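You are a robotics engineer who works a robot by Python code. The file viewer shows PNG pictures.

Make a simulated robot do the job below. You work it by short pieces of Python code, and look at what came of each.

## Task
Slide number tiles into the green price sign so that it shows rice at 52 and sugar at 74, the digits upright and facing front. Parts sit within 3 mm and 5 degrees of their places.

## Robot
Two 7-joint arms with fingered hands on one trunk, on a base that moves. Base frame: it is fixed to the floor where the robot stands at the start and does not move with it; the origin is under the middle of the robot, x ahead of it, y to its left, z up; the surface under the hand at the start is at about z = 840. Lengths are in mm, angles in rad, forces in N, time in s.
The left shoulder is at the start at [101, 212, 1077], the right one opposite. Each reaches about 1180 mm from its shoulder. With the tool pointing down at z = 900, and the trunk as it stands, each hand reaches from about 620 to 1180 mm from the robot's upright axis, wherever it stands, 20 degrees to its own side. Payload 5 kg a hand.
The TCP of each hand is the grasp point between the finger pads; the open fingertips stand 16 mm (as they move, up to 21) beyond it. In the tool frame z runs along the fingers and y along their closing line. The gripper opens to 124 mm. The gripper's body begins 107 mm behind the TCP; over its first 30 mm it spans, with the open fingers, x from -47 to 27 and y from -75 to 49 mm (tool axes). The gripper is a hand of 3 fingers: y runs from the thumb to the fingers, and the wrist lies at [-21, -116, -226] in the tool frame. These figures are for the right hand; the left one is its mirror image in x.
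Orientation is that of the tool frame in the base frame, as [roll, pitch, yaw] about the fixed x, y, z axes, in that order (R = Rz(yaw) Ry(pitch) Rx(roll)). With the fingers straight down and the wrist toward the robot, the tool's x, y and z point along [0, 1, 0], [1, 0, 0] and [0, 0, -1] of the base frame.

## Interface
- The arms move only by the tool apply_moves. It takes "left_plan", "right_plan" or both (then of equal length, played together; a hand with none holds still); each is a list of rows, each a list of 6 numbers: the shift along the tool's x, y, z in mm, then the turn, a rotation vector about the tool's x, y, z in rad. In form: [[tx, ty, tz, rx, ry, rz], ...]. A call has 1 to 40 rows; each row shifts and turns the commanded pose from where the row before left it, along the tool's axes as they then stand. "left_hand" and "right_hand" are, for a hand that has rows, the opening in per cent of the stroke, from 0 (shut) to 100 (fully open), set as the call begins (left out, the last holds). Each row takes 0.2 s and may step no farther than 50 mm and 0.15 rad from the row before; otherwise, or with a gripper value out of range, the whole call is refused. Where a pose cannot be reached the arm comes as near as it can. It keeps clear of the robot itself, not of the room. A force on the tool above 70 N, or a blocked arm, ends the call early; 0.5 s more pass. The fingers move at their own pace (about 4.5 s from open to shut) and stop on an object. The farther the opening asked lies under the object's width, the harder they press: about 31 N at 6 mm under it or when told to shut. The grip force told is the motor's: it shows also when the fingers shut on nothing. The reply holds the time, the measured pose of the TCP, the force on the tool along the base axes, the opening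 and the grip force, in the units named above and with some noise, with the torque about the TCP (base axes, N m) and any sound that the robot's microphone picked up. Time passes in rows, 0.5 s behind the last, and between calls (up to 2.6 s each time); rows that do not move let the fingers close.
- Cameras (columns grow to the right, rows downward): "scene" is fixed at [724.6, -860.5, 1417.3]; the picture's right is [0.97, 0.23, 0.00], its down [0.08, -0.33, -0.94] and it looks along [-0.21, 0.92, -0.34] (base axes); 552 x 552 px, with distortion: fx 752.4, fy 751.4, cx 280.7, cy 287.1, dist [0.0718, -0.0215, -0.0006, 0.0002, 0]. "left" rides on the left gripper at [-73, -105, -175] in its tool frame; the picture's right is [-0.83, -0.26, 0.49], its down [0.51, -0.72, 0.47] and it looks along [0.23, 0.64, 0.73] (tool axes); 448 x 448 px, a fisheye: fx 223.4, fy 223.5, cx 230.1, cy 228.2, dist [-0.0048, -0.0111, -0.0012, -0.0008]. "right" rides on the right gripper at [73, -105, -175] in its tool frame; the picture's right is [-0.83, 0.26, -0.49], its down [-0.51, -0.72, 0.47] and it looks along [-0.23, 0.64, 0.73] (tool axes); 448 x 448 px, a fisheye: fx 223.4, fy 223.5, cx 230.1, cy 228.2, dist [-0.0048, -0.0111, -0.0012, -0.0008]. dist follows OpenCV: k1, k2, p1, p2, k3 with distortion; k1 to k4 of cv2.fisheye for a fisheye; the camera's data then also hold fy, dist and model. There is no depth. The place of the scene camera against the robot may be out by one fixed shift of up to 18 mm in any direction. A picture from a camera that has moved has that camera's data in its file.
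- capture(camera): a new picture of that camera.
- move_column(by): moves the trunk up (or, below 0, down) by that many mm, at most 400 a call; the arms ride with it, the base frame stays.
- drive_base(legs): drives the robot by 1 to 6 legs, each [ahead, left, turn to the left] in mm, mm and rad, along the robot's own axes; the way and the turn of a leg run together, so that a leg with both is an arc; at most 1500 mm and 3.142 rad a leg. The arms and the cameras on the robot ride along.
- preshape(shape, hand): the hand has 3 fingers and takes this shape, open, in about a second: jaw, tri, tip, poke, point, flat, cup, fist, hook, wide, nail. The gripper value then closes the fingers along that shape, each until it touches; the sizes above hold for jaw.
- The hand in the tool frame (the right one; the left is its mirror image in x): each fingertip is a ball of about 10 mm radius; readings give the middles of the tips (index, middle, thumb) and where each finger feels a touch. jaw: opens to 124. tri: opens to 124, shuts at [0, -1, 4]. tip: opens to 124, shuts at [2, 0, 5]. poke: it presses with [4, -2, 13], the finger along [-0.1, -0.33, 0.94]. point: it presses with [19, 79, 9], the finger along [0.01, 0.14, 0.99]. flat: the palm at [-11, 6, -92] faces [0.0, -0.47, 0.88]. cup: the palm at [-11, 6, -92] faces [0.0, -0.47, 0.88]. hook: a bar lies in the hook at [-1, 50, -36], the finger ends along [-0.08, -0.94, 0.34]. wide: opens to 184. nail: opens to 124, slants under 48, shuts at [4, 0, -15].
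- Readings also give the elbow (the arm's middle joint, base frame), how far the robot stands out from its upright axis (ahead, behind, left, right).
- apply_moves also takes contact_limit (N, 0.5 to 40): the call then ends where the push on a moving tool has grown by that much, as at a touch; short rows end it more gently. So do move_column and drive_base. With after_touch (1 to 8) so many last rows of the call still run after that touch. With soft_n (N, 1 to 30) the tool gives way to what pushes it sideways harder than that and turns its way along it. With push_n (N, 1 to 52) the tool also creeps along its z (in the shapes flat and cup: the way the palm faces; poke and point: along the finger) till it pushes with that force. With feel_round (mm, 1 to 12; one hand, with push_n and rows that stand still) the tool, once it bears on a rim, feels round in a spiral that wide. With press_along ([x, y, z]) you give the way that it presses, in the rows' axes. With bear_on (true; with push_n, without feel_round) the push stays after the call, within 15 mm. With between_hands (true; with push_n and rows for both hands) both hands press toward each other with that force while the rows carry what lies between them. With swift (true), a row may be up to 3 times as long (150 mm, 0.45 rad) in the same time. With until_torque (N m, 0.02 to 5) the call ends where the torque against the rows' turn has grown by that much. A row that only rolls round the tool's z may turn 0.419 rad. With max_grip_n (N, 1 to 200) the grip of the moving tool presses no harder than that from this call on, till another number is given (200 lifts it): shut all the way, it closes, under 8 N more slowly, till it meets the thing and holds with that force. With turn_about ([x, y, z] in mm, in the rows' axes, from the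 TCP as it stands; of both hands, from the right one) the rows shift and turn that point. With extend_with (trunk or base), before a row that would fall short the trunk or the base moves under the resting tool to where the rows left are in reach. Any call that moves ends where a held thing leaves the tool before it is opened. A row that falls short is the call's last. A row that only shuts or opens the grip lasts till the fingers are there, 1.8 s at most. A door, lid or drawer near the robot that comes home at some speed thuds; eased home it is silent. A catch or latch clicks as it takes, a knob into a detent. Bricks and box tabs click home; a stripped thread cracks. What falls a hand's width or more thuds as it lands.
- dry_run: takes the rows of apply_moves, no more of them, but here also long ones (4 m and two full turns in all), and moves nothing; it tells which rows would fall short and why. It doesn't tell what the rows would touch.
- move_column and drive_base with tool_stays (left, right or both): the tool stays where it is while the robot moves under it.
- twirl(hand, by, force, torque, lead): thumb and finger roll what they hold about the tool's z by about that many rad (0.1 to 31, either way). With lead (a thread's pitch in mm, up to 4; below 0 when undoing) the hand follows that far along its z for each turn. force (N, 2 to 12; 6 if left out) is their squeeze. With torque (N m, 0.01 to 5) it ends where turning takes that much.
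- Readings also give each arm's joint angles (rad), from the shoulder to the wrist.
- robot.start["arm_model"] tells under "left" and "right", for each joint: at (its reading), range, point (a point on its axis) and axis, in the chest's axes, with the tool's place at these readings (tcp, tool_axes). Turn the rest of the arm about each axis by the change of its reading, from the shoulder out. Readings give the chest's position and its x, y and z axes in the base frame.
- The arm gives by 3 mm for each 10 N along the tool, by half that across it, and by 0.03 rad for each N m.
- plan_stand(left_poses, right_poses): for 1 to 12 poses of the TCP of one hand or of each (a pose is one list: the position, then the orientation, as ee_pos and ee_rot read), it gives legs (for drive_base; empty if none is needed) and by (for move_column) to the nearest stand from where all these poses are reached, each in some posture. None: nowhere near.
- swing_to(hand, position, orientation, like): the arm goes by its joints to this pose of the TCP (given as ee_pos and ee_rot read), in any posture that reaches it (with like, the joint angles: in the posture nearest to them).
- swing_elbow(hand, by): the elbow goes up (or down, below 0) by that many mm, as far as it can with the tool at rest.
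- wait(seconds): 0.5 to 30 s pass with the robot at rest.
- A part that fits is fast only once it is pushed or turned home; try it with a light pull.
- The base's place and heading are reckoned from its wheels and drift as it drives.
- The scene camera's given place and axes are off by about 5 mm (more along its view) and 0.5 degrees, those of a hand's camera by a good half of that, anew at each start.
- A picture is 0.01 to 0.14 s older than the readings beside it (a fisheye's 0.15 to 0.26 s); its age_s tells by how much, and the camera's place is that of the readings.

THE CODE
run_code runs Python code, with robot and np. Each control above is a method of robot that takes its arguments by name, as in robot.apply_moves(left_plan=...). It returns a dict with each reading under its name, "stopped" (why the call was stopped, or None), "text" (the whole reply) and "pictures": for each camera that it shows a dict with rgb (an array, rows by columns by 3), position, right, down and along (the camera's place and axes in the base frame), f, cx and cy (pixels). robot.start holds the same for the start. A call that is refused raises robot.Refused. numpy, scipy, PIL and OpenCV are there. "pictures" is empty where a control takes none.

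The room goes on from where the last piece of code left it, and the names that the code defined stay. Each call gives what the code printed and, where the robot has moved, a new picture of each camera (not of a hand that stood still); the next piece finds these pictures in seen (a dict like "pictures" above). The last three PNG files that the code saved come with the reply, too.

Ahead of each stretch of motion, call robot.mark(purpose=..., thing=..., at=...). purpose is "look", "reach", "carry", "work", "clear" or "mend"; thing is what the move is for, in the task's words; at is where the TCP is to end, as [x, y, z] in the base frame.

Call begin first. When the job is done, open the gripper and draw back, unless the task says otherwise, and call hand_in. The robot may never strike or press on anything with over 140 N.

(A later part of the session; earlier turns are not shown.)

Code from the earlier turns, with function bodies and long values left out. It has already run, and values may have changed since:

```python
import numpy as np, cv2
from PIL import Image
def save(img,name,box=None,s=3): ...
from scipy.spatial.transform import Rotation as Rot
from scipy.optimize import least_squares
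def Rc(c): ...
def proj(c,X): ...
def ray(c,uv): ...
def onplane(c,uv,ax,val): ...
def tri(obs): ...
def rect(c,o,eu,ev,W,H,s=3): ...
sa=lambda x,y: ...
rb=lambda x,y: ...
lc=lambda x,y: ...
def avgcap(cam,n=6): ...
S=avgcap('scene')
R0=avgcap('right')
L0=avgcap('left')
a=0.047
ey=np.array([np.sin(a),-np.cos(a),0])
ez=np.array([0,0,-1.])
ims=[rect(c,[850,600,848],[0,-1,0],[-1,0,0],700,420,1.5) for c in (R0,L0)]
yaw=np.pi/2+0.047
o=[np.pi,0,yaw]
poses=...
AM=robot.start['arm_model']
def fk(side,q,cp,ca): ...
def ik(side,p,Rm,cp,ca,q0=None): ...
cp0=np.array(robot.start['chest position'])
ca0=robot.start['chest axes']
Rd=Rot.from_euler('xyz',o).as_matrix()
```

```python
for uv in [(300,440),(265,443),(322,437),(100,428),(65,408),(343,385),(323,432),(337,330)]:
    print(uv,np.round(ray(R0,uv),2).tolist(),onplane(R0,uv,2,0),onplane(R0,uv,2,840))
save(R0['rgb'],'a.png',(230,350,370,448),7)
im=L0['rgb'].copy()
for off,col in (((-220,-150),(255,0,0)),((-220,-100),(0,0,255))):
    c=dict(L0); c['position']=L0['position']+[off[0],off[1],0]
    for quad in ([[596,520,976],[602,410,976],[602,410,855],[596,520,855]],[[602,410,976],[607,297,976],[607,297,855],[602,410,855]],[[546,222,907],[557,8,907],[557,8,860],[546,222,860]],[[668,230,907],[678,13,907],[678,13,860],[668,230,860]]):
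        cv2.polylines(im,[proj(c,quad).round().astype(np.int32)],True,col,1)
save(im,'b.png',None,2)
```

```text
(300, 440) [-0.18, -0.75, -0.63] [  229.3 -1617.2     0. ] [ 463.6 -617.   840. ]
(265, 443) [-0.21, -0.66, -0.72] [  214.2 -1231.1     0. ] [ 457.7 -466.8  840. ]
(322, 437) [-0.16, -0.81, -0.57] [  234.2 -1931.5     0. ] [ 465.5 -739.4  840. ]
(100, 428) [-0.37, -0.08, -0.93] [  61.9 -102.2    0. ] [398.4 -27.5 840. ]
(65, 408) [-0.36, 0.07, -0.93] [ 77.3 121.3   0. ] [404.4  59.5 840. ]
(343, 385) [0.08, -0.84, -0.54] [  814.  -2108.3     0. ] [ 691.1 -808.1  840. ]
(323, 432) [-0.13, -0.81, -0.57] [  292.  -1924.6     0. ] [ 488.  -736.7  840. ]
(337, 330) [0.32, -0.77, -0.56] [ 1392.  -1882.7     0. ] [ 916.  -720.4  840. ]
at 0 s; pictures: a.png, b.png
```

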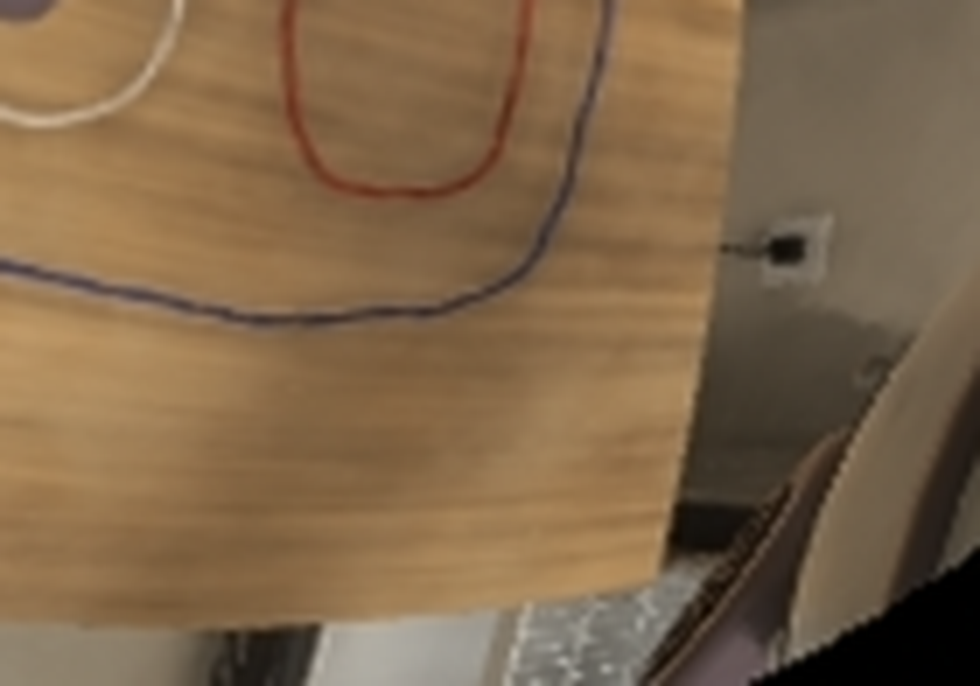

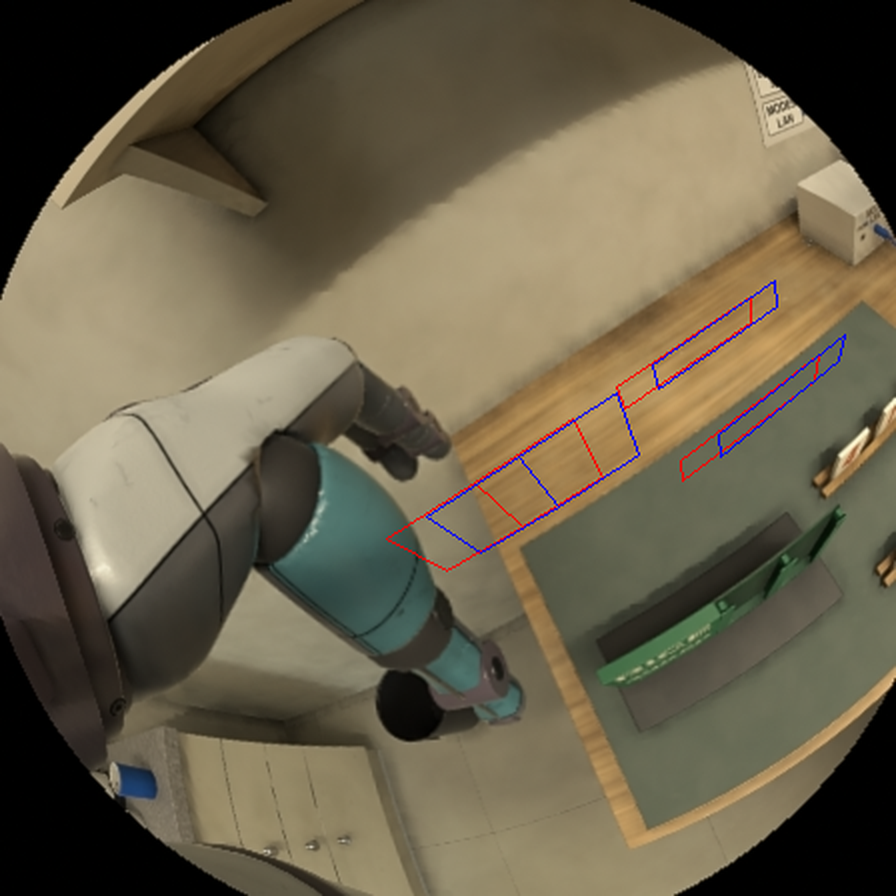

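```python
robot.mark(purpose="reach",thing="number tiles",at=[450,406,1140])
r=robot.drive_base(legs=[[-220,-125,0]])
print(r['text'])
L1=avgcap('left');R1=avgcap('right');S1=avgcap('scene')
ims=[rect(L1,[594,540,990],ey,ez,260,150,4),rect(L1,[665,250,925],ey,ez,260,80,4),rect(L1,[543,245,925],ey,ez,260,80,4)]
Image.fromarray(np.vstack(ims)).save('a.png')
save(L1['rgb'],'b.png',(190,120,440,320),5)
```

```text
clock: 2.4
left_ee_pos: [451.1, 403.0, 1140.1]
left_ee_rot: [-3.141, -0.001, 1.568]
left_force: [-0.2, -0.5, 0.6]
left_ft_torque: [0.0, 0.02, 0.0]
left_gripper_width: 123.7
left_gripper_force: 0.2
left_shape: jaw
left_fingertips: [[-8.8, 71.8, 3.6], [15.4, 71.0, 4.9], [-0.4, -72.0, 1.7]]
left_joint angles: [1.714, 1.096, -0.164, 1.78, 1.189, -1.939, 0.279]
left_elbow: [97.0, 505.6, 1001.2]
right_ee_pos: [497.3, -180.6, 1199.8]
right_ee_rot: [-3.14, 0.0, 1.566]
right_force: [-0.1, 0.0, 0.1]
right_ft_torque: [-0.04, 0.01, 0.02]
right_gripper_width: 123.9
right_gripper_force: 0.1
right_shape: jaw
right_fingertips: [[8.9, 71.1, 3.7], [-16.2, 72.2, 5.3], [0.2, -71.4, 1.9]]
right_joint angles: [2.332, 0.497, -0.925, 1.81, 1.176, -2.011, 1.073]
right_elbow: [305.6, -543.4, 1153.0]
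trunk travel left (down, up): [-266.0, 298.0]
robot x, y, heading: [-222.4, -125.9, -0.002]
stands out: [814.0, 298.0, 723.0, 506.0]
chest position: [-135.8, -126.4, 1089.2]
chest axes: [[0.8026, -0.0028, -0.5966], [0.0033, 1.0, -0.0002], [0.5965, -0.0018, 0.8026]]
at 2 s; pictures: scene, right, left, a.png, b.png
```

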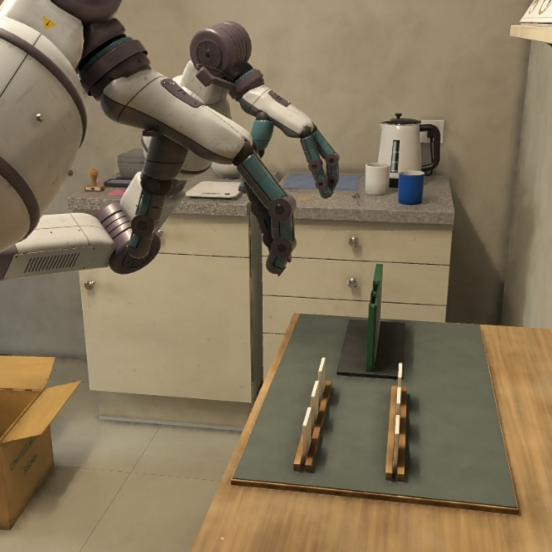

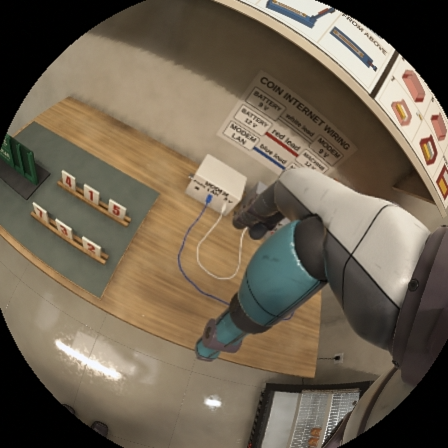

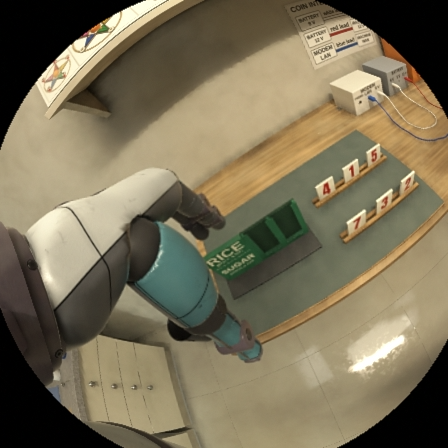

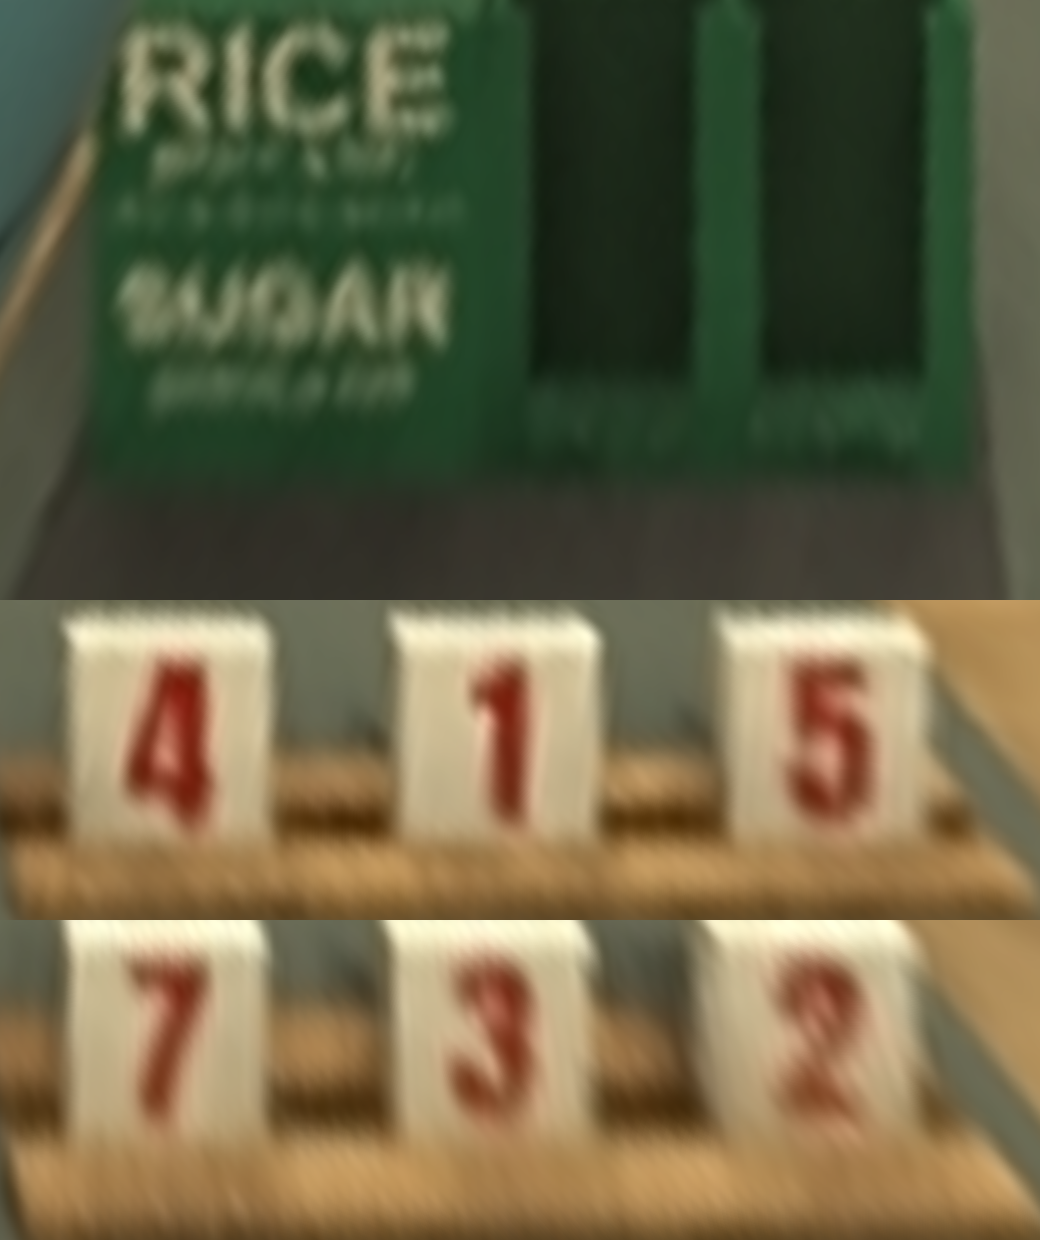

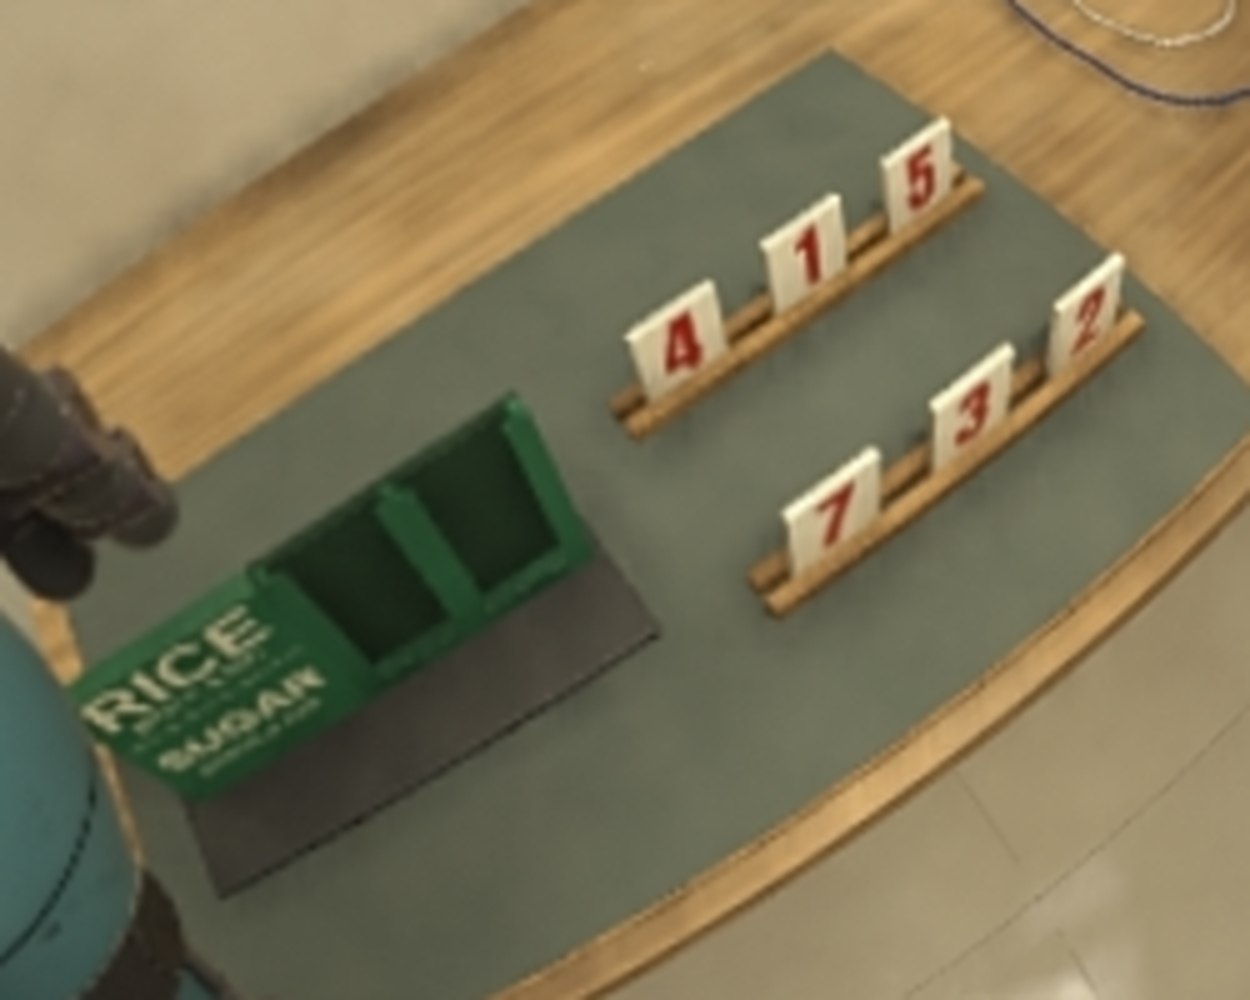

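```python
ex=np.array([np.cos(a),np.sin(a),0])
def enh(im,g=2.2): return np.clip(im.astype(float)*g,0,255).astype(np.uint8)
Image.fromarray(enh(rect(L0,[630,440,976],ey,-ex,160,60,8),1.8)).save('a.png')
save(enh(S1['rgb'],1.6),'b.png',(355,255,395,325),16)
save(enh(L1['rgb'],2),'c.png',(230,190,320,270),13)
```

```text
at 2 s; pictures: a.png, b.png, c.png
```

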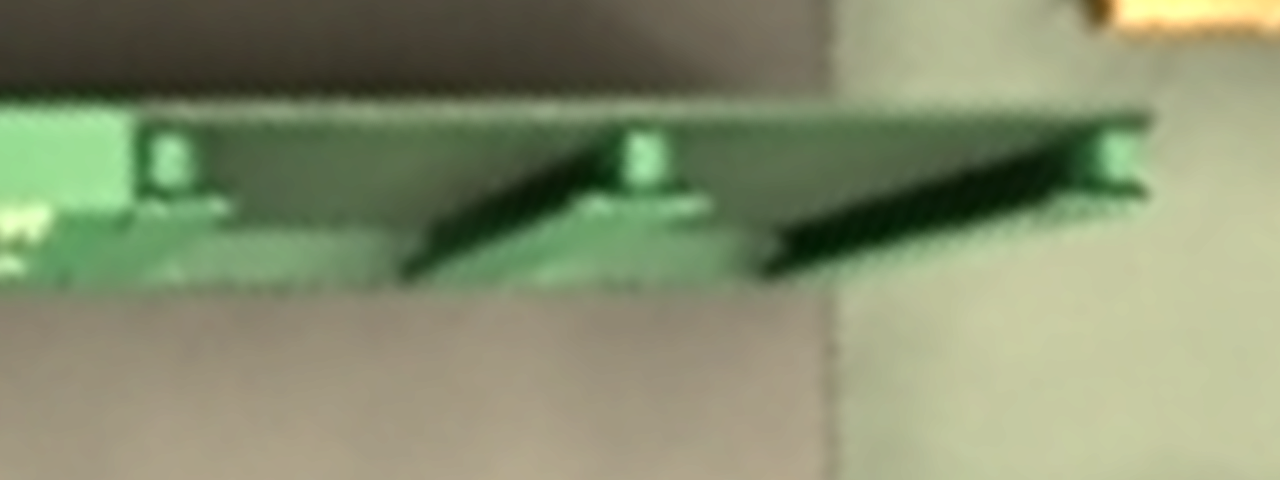

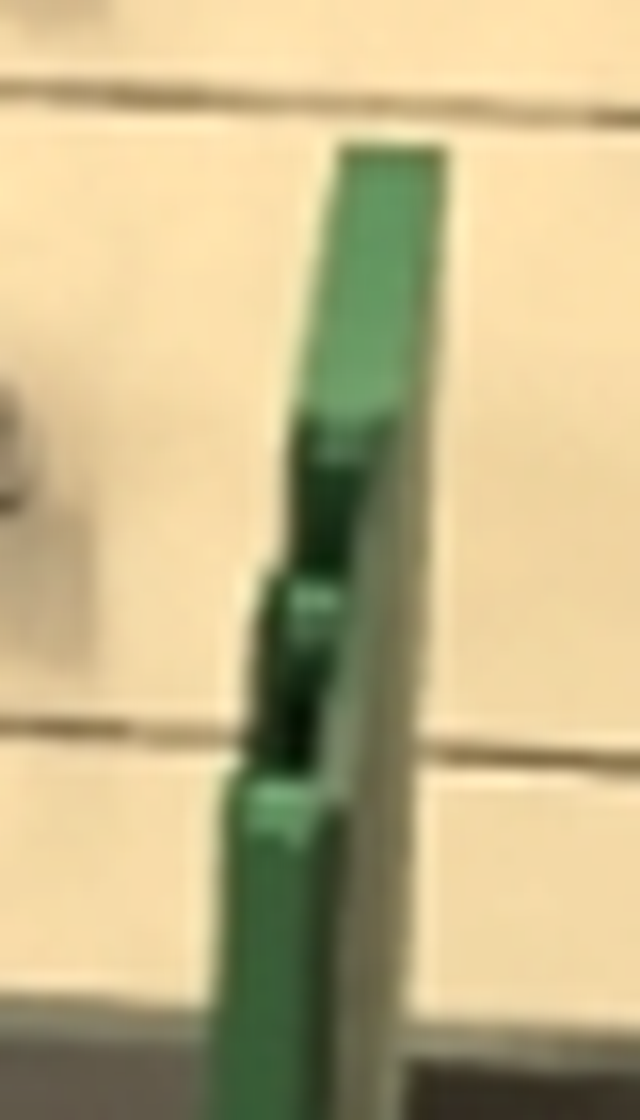

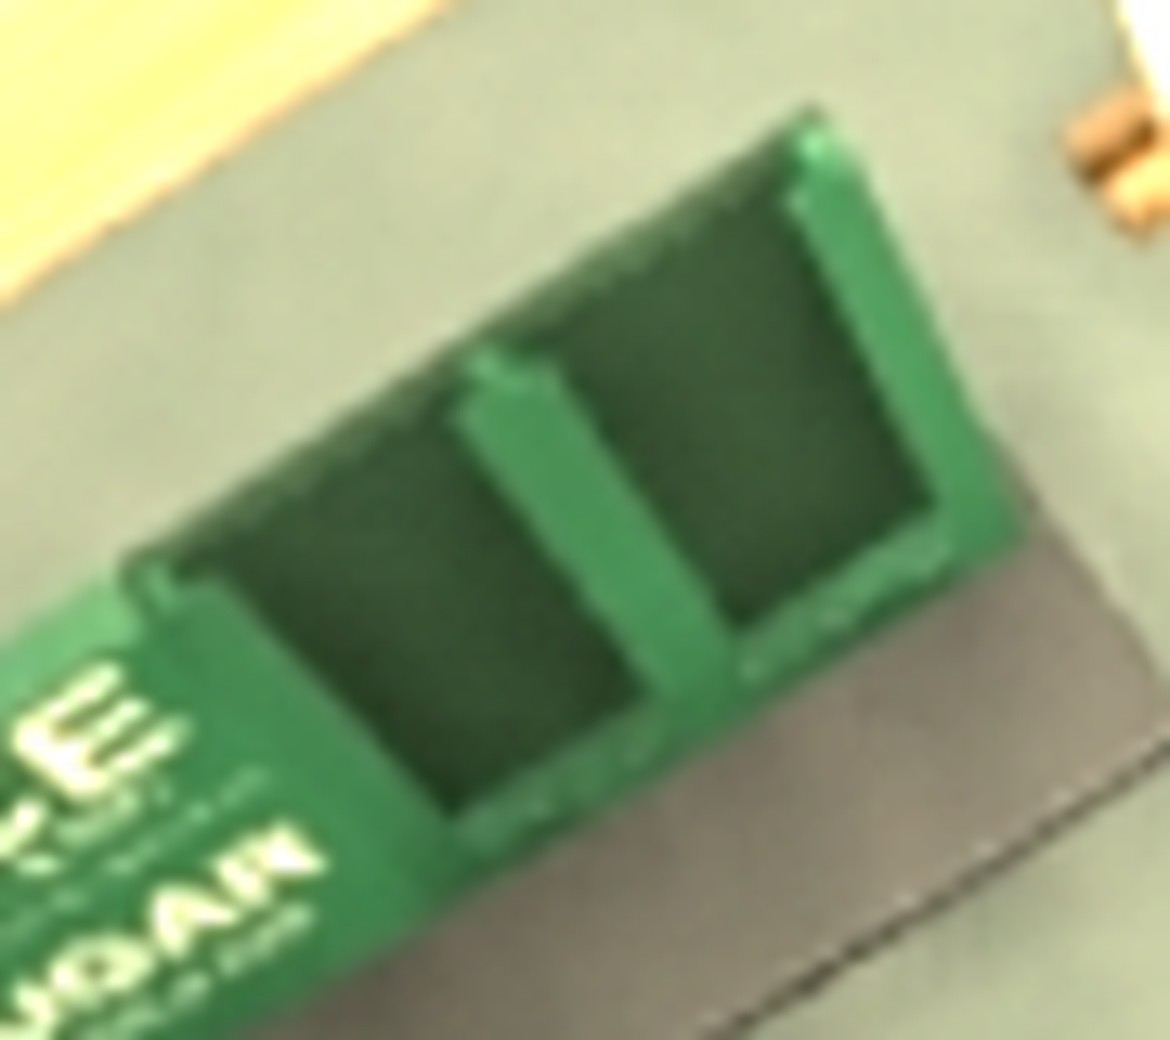

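```python
def pose_of(r): return np.array(r['left_ee_pos'],float),Rot.from_euler('xyz',r['left_ee_rot']).as_matrix()
def look(cam='left',n=6):
    rs=[robot.capture(camera=cam) for _ in range(n+1)][1:]
    cs=[x['pictures'][cam] for x in rs]
    c=dict(cs[-1]); c['rgbf']=np.mean([x['rgb'].astype(float) for x in cs],0); c['rgb']=c['rgbf'].round().astype(np.uint8)
    for k in ('position','right','down','along'): c[k]=np.mean([x[k] for x in cs],0)
    c['last']=rs[-1]
    if 'left_ee_pos' in rs[-1]:
        c['p']=np.mean([pose_of(x)[0] for x in rs],0); c['R']=Rot.from_matrix([pose_of(x)[1] for x in rs]).mean().as_matrix()
    return c
t=look(); print(t['last']['text'])
cur={'p':pose_of(r)[0],'R':pose_of(r)[1]}
def smooth_path(pts,rad):
    pts=[np.array(p,float) for p in pts]; out=[pts[0]]
    for i in range(1,len(pts)-1):
        a_,b_,c_=pts[i-1],pts[i],pts[i+1]
        rr=rad[i-1] if np.ndim(rad) else rad
        r1=min(rr,np.linalg.norm(a_-b_)*.5); r2=min(rr,np.linalg.norm(c_-b_)*.5)
        p0=b_+(a_-b_)/np.linalg.norm(a_-b_)*r1; p1=b_+(c_-b_)/np.linalg.norm(c_-b_)*r2
        for s in np.linspace(0,1,15): out.append((1-s)**2*p0+2*s*(1-s)*b_+s*s*p1)
    out.append(pts[-1]); return np.array(out)
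def plan(wps,Rt=None,step=30,rad=40,n=None):
    path=smooth_path([cur['p']]+list(wps),rad)
    d=np.r_[0,np.cumsum(np.linalg.norm(np.diff(path,axis=0),axis=1))]
    Rt=cur['R'] if Rt is None else Rt
    rv=Rot.from_matrix(cur['R'].T@Rt).as_rotvec()
    if n is None: n=int(min(40,max(2,np.ceil(1.5*d[-1]/step),np.ceil(1.5*np.linalg.norm(rv)/.1))))
    s=np.linspace(0,1,n+1); s=s*s*(3-2*s)
    Ps=np.stack([np.interp(s*d[-1],d,path[:,k]) for k in range(3)],1)
    rows=[]; Rk=cur['R']
    for i in range(n):
        dr=rv*(s[i+1]-s[i])
        rows.append([float(x) for x in np.r_[Rk.T@(Ps[i+1]-Ps[i]),dr]]); Rk=Rk@Rot.from_rotvec(dr).as_matrix()
    return rows,Ps[-1],Rt
def brief(r):
    print({k:r.get(k) for k in ('stopped','clock','left_ee_pos','left_ee_rot','left_force','left_ft_torque','left_gripper_width','left_gripper_force','left_fingertips','left_joint angles','left_elbow','chest position')})
    for l in r['text'].split('\n'):
        if l.split(':')[0] not in robot.start: print('  >',l)
def go(wps,Rt=None,step=30,rad=40,n=None,extra=0,**kw):
    rows,p,Rt=plan(wps,Rt,step,rad,n)
    r=robot.apply_moves(left_plan=rows+[[0]*6]*extra,**kw)
    if r['stopped']: cur['p'],cur['R']=pose_of(r)
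    else: cur['p'],cur['R']=p,Rt
    brief(r); return r
rows,_,_=plan([[505,305,1030],[548,198,945],[548,198,897]],Rd)
print(robot.dry_run(left_plan=rows)['text'])
robot.mark(purpose="reach",thing="number tile 7",at=[548,198,897])
r=go([[505,305,1030]],Rd,left_hand=36)
L2=look()
save(L2['rgb'],'a.png',(130,110,430,350),4)
```

```text
taken
every row is in reach
left fingertips at the last pose, as now bent (base frame): [[619.0, 191.0, 893.0], [618.0, 216.0, 892.0], [475.0, 193.0, 895.0]]
{'stopped': None, 'clock': 4.5, 'left_ee_pos': [504.5, 303.9, 1029.5], 'left_ee_rot': [-3.137, -0.002, 1.615], 'left_force': [-0.5, 1.3, -0.3], 'left_ft_torque': [0.0, -0.02, -0.01], 'left_gripper_width': 42.5, 'left_gripper_force': 0.1, 'left_fingertips': [[-8.4, 29.8, 5.5], [15.2, 31.0, 4.7], [-0.1, -31.7, 3.8]], 'left_joint angles': [1.658, 1.114, -0.443, 1.92, 1.136, -1.702, 0.545], 'left_elbow': [91.9, 507.8, 983.7], 'chest position': [-136.8, -125.6, 1088.0]}
  > left joints allow a turn about the tool's z of: [3.316, -2.094]
at 4 s; pictures: scene, left, a.png
```

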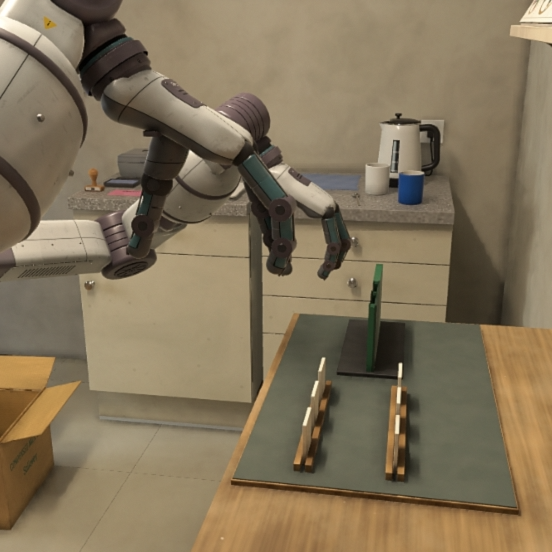

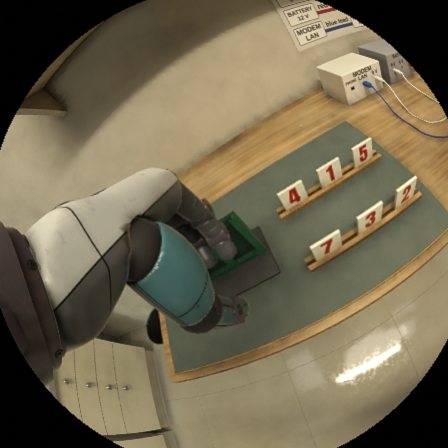

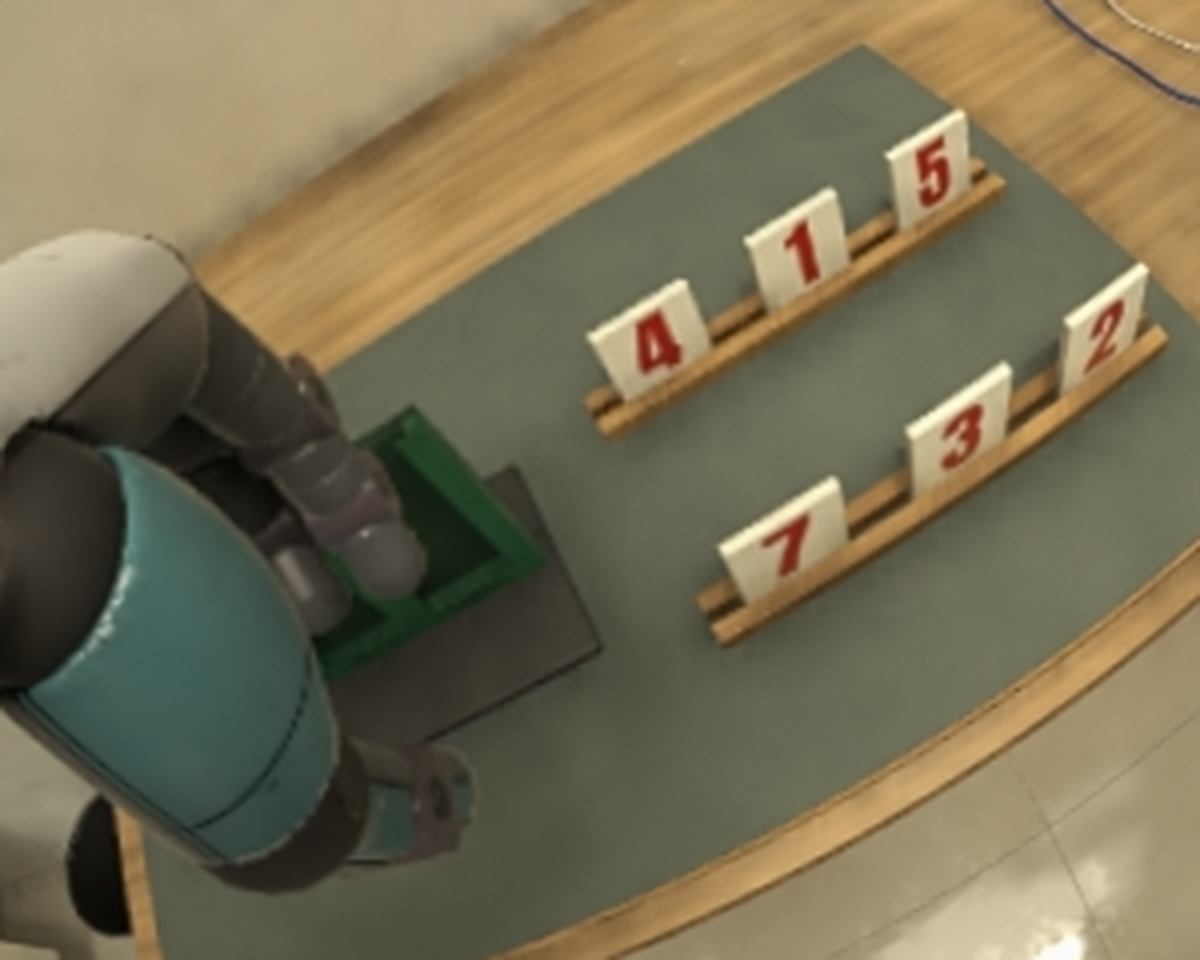

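```python
from scipy.ndimage import map_coordinates, gaussian_filter1d
for i in range(3):
    c=robot.capture(camera='left')['pictures']['left']; print(c['position'].tolist(),c['along'].tolist())
l1=lambda x,y:(190+(x+.5)/5-.5,120+(y+.5)/5-.5)
l1c=lambda x,y:(230+(x+.5)/13-.5,190+(y+.5)/13-.5)
l2=lambda x,y:(130+(x+.5)/4-.5,110+(y+.5)/4-.5)
l0r=lambda x,y:proj(L0,np.array([630,440,976])+ey*(x+.5)/8-ex*(y+.5)/8)
print('base near right',tri([(L0,lc(768,633)),(L1,l1(659,632)),(L2,l2(601,647)),(R0,rb(45,468))]))
print('mat corner',tri([(L1,l1(830,48)),(L2,l2(861,43)),(R0,rb(820,375)),(L0,(432,152))]))
print('7 tl',tri([(L1,l1(785,513)),(L2,l2(722,546)),(R0,rb(83,560))]))
print('7 tr',tri([(L1,l1(876,449)),(L2,l2(835,479)),(R0,rb(168,630))]))
print('4 tl',tri([(L1,l1(627,336)),(L2,l2(589,336)),(R0,rb(204,320)),(L0,lc(755,292))]))
for nm,u,v in (('post1',(170,160),(155,582)),('post2',(645,158),(482,362)),('post3',(1118,157),(815,140))):
    print(nm,tri([(L0,l0r(*u)),(L1,l1c(*v))]))
```

```text
[402.1, 226.7, 1204.2] [0.6269, 0.2622, -0.7337]
[402.1, 226.7, 1204.2] [0.6269, 0.2622, -0.7337]
[402.1, 226.7, 1204.2] [0.6269, 0.2622, -0.7337]
base near right (array([564.3, 287.9, 851.2]), [array([-0.7,  0.6]), array([ 0.5, -0.2]), array([-0.3, -1. ]), array([-0.1,  0.5])])
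mat corner (array([828.3, -23. , 848.9]), [array([0.8, 0.5]), array([0.2, 0.5]), array([-0.6, -0.7]), array([-0.2, -1.2])])
7 tl (array([551.6, 222.8, 907.8]), [array([0.6, 0.4]), array([-0.5, -0.5]), array([-0. , -0.2])])
7 tr (array([552.9, 174. , 908.6]), [array([0.4, 0.4]), array([-0.6, -0.5]), array([ 0., -0.])])
4 tl (array([672.7, 229.7, 906.9]), [array([0.5, 0.7]), array([-0.1,  0.2]), array([-0. , -0.9]), array([ 0.3, -0.6])])
post1 (array([610.5, 418.2, 979.9]), [array([ 0., -0.]), array([-0.,  0.])])
post2 (array([613.6, 359.4, 980.3]), [array([ 0.1, -0.2]), array([-0.1,  0.2])])
post3 (array([616.7, 300.3, 979.6]), [array([ 0.2, -0.5]), array([-0.1,  0.4])])
at 4 s; pictures: none, as the robot has not moved
```

```python
import copy
PR={}  # name -> [value, prior mean, prior sd]
def addp(n,v,sd): 
    v=np.atleast_1d(np.array(v,float)); PR[n]=[v.copy(),v.copy(),np.broadcast_to(np.array(sd,float),v.shape).copy()]
addp('mat',[828.3,-23,848,0.047,355,595],[30,30,10,.05,30,30])   # far right corner, yaw, depth, width
addp('sign',[613.6,359.4,980,0.05],[30,30,30,.05])                # middle post top, yaw
addp('sdim',[853,55,-70,171,59,8,6,63.5],[10,10,10,10,3,3,2,3])   # base z, half depth, y0,y1, pitch, lip half, half thick, right end
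addp('tdim',[49,60,5],[3,5,2])
for n,p in {'7':(552,198),'3':(556,116),'2':(560,33),'4':(673,205),'1':(677,121),'5':(681,38)}.items(): addp('t'+n,[p[0],p[1],908,0.047,0],[20,20,10,.05,.03])
addp('mleft',np.zeros(6),[2,2,2,.004,.004,.004]);addp('mright',np.zeros(6),[2,2,2,.004,.004,.004]);addp('mscene',np.zeros(6),[12,12,14,.009,.009,.009])
addp('odo',np.zeros(3),[3,3,.004])
VIEWS={}
def addview(n,c,cam,pre=False,tiles='732415',mask=None):
    VIEWS[n]=dict(c=c,cam=cam,pre=pre,tiles=tiles,mask=mask)
    addp('v'+n,np.zeros(6),[.4,.4,.4,.0015,.0015,.0015] if cam!='scene' else [.01]*3+[1e-5]*3)
def camof(n,V=None):
    V=V or {k:v[0] for k,v in PR.items()}
    w=VIEWS[n]; c=dict(w['c']); R=Rc(c).T; p=np.array(c['position'],float); m=V['m'+w['cam']]; e=V['v'+n]
    p=p+R@m[:3]; R=R@Rot.from_rotvec(m[3:]).as_matrix()
    dR=Rot.from_rotvec(e[3:]).as_matrix()
    piv=p+(np.array([105,73 if w['cam']=='left' else -73,-175]) if w['cam']!='scene' else 0)
    p=piv+dR@(p-piv)+e[:3]; R=dR@R
    if w['pre']:
        od=V['odo']; Z=Rot.from_rotvec([0,0,od[2]]).as_matrix(); p=Z@p+[od[0],od[1],0]; R=Z@R
    c['position']=p; c['right'],c['down'],c['along']=R.T; return c
Rz=lambda a:Rot.from_rotvec([0,0,a]).as_matrix()
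def box_edges(o,R,lo,hi,cp,zcut=None,tag=''):
    # silhouette edges of a box seen from cp: (tag, A, B, outward-ish centre)
    q=R.T@(cp-o); E=[]; lo=np.array(lo,float); hi=np.array(hi,float)
    for ax in range(3):
        b,c_=[(1,2),(0,2),(0,1)][ax]
        for sb in (0,1):
            for sc in (0,1):
                vb=(q[b]>hi[b]) if sb else (q[b]<lo[b]); vc=(q[c_]>hi[c_]) if sc else (q[c_]<lo[c_])
                A=np.zeros(3); A[b]=hi[b] if sb else lo[b]; A[c_]=hi[c_] if sc else lo[c_]; B=A.copy(); A[ax]=lo[ax]; B[ax]=hi[ax]
                E.append(((tag,ax,sb,sc),o+R@A,o+R@B,vb!=vc))
    return E
def edges(n,V,cp):
    E=[]; w=VIEWS[n]
    m=V['mat']; R=Rz(m[3]); o=m[:3]; D,W=m[4],m[5]
    f=lambda *p:o+R@np.array(p,float)
    E+=[(('mat',0),f(0,0,0),f(0,W,0),True),(('mat',1),f(0,0,0),f(-D,0,0),cp[1]>0),(('mat',2),f(0,W,0),f(-D,W,0),cp[1]<560 and w['cam']!='scene'),(('mat',3),f(-D,0,0),f(-D,W,0),cp[0]>500)]
    s=V['sign']; d=V['sdim']; R=Rz(s[3]); o=np.array([s[0],s[1],0]); zb,hd,y0,y1,pt,lh,ht,re=d; zt=s[2]
    E+=[(('base',0),f(hd,y0,zb),f(hd,y1,zb),cp[0]>500),(('base',1),f(-hd,y0,zb),f(-hd,y1,zb),cp[0]>560),(('base',2),f(-hd,y0,zb),f(hd,y0,zb),cp[1]>300),(('base',3),f(-hd,y1,zb),f(hd,y1,zb),True)]
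    fr=cp[0]<560
    E+=[(('sg',0),f(ht,-re,zt),f(ht,re,zt),w['cam']=='left'),(('sg',1),f(ht,re+3,zt),f(ht,160,zt),w['cam']!='scene'),(('sg',2),f(-ht,re+3,zt),f(-ht,160,zt),True)]
    for k,(y,sgn) in enumerate(((pt-lh,-1),(lh,1),(-lh,-1),(-pt+lh,1))):
        away=(R.T@(cp-f(-ht,y,zt)))[1]*sgn<0
        E.append((('lip',k),f(-ht if away else -ht+1,y,zt-12),f(-ht if away else -ht+1,y,zt-80),fr and w['cam']=='left'))
    E+=[(('sg',3),f(-ht,-re,zt-8),f(-ht,-re,zt-110),w['cam']=='scene' or (fr and cp[1]>300)),(('sg',4),f(ht,-re,zt-8),f(ht,-re,zt-110),fr and cp[1]<280)]
    tw,th,tt=V['tdim']
    for k in w['tiles']:
        t=V['t'+k]; R=Rz(t[3])@Rot.from_rotvec([0,t[4],0]).as_matrix()
        for e in box_edges(t[:3],R,[-tt/2,-tw/2,-45],[tt/2,tw/2,0],cp,tag='t'+k):
            tag=e[0]
            if tag[1]==0 or (tag[1]==1 and tag[3]==0): continue
            if tag[1]==1 and (w['cam']=='scene'): e=e[:3]+(True,)
            E.append(e)
    return E
def measure(c,A,B,rng=2.5,chan=None,mask=None,thr=3,sp=2.0):
    img=c.get('rgbf',c['rgb']).astype(float); H=img.shape[0]
    L=np.linalg.norm(np.diff(proj(c,A+np.linspace(0,1,20)[:,None]*(B-A)),axis=0),axis=1).sum()
    if L<5: return []
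    n=int(min(25,max(2,L/sp))); m0=min(.4,2/L); out=[]
    for s in np.linspace(m0,1-m0,n):
        X=A+s*(B-A); u=proj(c,X); tg=proj(c,X+(B-A)*1e-3)-u; tg/=np.linalg.norm(tg); nr=np.array([-tg[1],tg[0]])
        if u.min()<5 or u.max()>H-6: continue
        if c['model']=='fisheye' and np.hypot(u[0]-c['cx'],u[1]-c['cy'])>226: continue
        if mask is not None and mask[int(round(u[1])),int(round(u[0]))]: continue
        k=np.arange(-rng-1,rng+1.01,.125)
        pr=np.mean([np.stack([map_coordinates(img[...,ch],[u[1]+k*nr[1]+j*tg[1],u[0]+k*nr[0]+j*tg[0]],order=1) for ch in range(3)],1) for j in (-1,-.5,0,.5,1)],0)
        g=gaussian_filter1d(pr,4,axis=0,order=1,mode='nearest')*8
        g=np.linalg.norm(g,axis=1) if chan is None else np.abs(g@np.array(chan))
        g[:8]=0; g[-8:]=0; i=g.argmax()
        if g[i]<thr or i<=8 or i>=len(k)-9: continue
        out.append((s,u+k[i]*nr,nr))
    return out
def vals(): return {k:v[0] for k,v in PR.items()}
def fit(rng=2.5,views=None,free=None,verbose=True):
    V=vals(); M={}; views=views or list(VIEWS)
    for n in views:
        c=camof(n,V); M[n]={}
        for tag,A,B,ok in edges(n,V,c['position']):
            if ok:
                mm=measure(c,A,B,rng,[0,0,1] if tag[0][0]=='t' else None,VIEWS[n]['mask'])
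                if mm: M[n][tag]=[np.array(x) for x in zip(*mm)]
    names=free or list(PR); idx=np.cumsum([0]+[len(PR[k][0]) for k in names]); sd=np.concatenate([PR[k][2] for k in names]); mu=np.concatenate([PR[k][1] for k in names])
    def unp(z):
        x=mu+z*sd; W=dict(V); W.update({k:x[idx[i]:idx[i+1]] for i,k in enumerate(names)}); return W
    def res(z,split=False):
        W=unp(z); out=[]
        for n in views:
            c=camof(n,W); X=[];U=[];N=[]
            for tag,A,B,ok in edges(n,W,c['position']):
                if tag in M[n]:
                    s,u,nr=M[n][tag]; X.append(A+s[:,None]*(B-A));U.append(u);N.append(nr)
            out.append(((proj(c,np.vstack(X))-np.vstack(U))*np.vstack(N)).sum(1))
        if split: return out
        e=np.concatenate(out)/.35; e=np.sign(e)*np.sqrt(np.log1p(e*e))*.7
        zs=np.array([W['t'+k][2] for k in '732415'])
        return np.r_[e,z,(zs-zs.mean())/.1]
    z0=(np.concatenate([PR[k][0] for k in names])-mu)/sd
    r=least_squares(res,z0,max_nfev=10); W=unp(r.x)
    for k in names: PR[k][0]=W[k]
    if verbose:
        print({n:(len(e),round(float(np.median(np.abs(e))),2)) for n,e in zip(views,res(r.x,True))})
        for k in names: print(k,[round(float(x),4 if abs(x)<.1 else 1) for x in W[k]])
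def overlay(n,box,s=5,name='a.png',extra=[],g=1):
    c=camof(n); im=np.array(Image.fromarray(enh(c['rgb'],g)).crop(box).resize(((box[2]-box[0])*s,(box[3]-box[1])*s),Image.LANCZOS))
    for col,EE in (((255,0,255),edges(n,vals(),c['position'])),((0,128,255),extra)):
      for tag,A,B,ok in EE:
        if ok:
            u=(proj(c,A+np.linspace(0,1,25)[:,None]*(B-A))-box[:2]+.5)*s-.5
            cv2.polylines(im,[(u*16).round().astype(np.int32)],False,col,1,cv2.LINE_AA,4)
    Image.fromarray(im).save(name)
def pmask(*polys,H=448):
    m=np.zeros((H,H),np.uint8)
    for p in polys: cv2.fillPoly(m,[np.array(p,np.int32)],1)
    return m
mopen=pmask([(0,220),(165,163),(230,212),(228,235),(205,250),(225,300),(268,340),(262,368),(210,360),(120,300),(60,400),(0,400)])
mhalf=pmask([(0,220),(165,163),(215,198),(242,250),(235,266),(220,272),(226,292),(254,296),(252,330),(190,340),(120,300),(60,400),(0,400)])
addview('L0',L0,'left',True,'41',mopen);addview('R0',R0,'right',True);addview('L1',L1,'left',False,mask=mopen);addview('R1',R1,'right');addview('L2',L2,'left',mask=mhalf);addview('S1',S1,'scene')
PR['mscene'][0][0]=8
import time;t0=time.time()
fit(3,verbose=False);fit(1.8);print(time.time()-t0)
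overlay('L1',(190,120,440,320),5,'a.png');overlay('S1',(270,250,450,490),5,'b.png');overlay('L0',(268,170,448,400),5,'c.png')
```

```text
{'L0': (253, 0.18), 'R0': (110, 0.1), 'L1': (304, 0.13), 'R1': (142, 0.1), 'L2': (233, 0.09), 'S1': (368, 0.14)}
mat [830.3, -27.1, 847.9, 0.0445, 357.3, 598.7]
sign [614.7, 356.8, 976.0, 0.0476]
sdim [857.0, 54.9, -68.6, 172.1, 58.8, 8.3, 7.3, 62.6]
tdim [47.8, 60.0, 5.1]
t7 [550.5, 197.3, 909.7, 0.0354, -0.0015]
t3 [554.2, 113.7, 909.7, 0.0449, -0.0042]
t2 [557.9, 30.8, 909.7, 0.0445, -0.0141]
t4 [670.9, 202.8, 909.7, 0.0376, -0.0083]
t1 [674.4, 119.6, 909.7, 0.0504, -0.0073]
t5 [678.1, 35.9, 909.7, 0.0432, -0.0096]
mleft [-0.4, -1.1, 1.9, 0.0002, 0.0056, 0.0037]
mright [0.5, 1.4, -1.0, 0.0054, 0.0, -0.0034]
mscene [-9.7, 1.9, 7.1, 0.0018, 0.0143, -0.0011]
odo [-0.4, 0.3, -0.0027]
vL0 [0.1, -0.0503, -0.0582, 0.0002, 0.0013, -0.0002]
vR0 [-0.1, 0.055, -0.0416, 0.0003, 0.0002, 0.0006]
vL1 [-0.6, -0.1, -0.0502, -0.0004, 0.0005, -0.0012]
vR1 [0.0566, -0.0892, 0.055, -0.0003, -0.0008, 0.0002]
vL2 [0.6, 0.2, 0.0769, 0.0, -0.0011, 0.0006]
vS1 [-0.0, 0.0, -0.0, 0.0, -0.0, -0.0]
9.752313375473022
at 4 s; pictures: a.png, b.png, c.png
```

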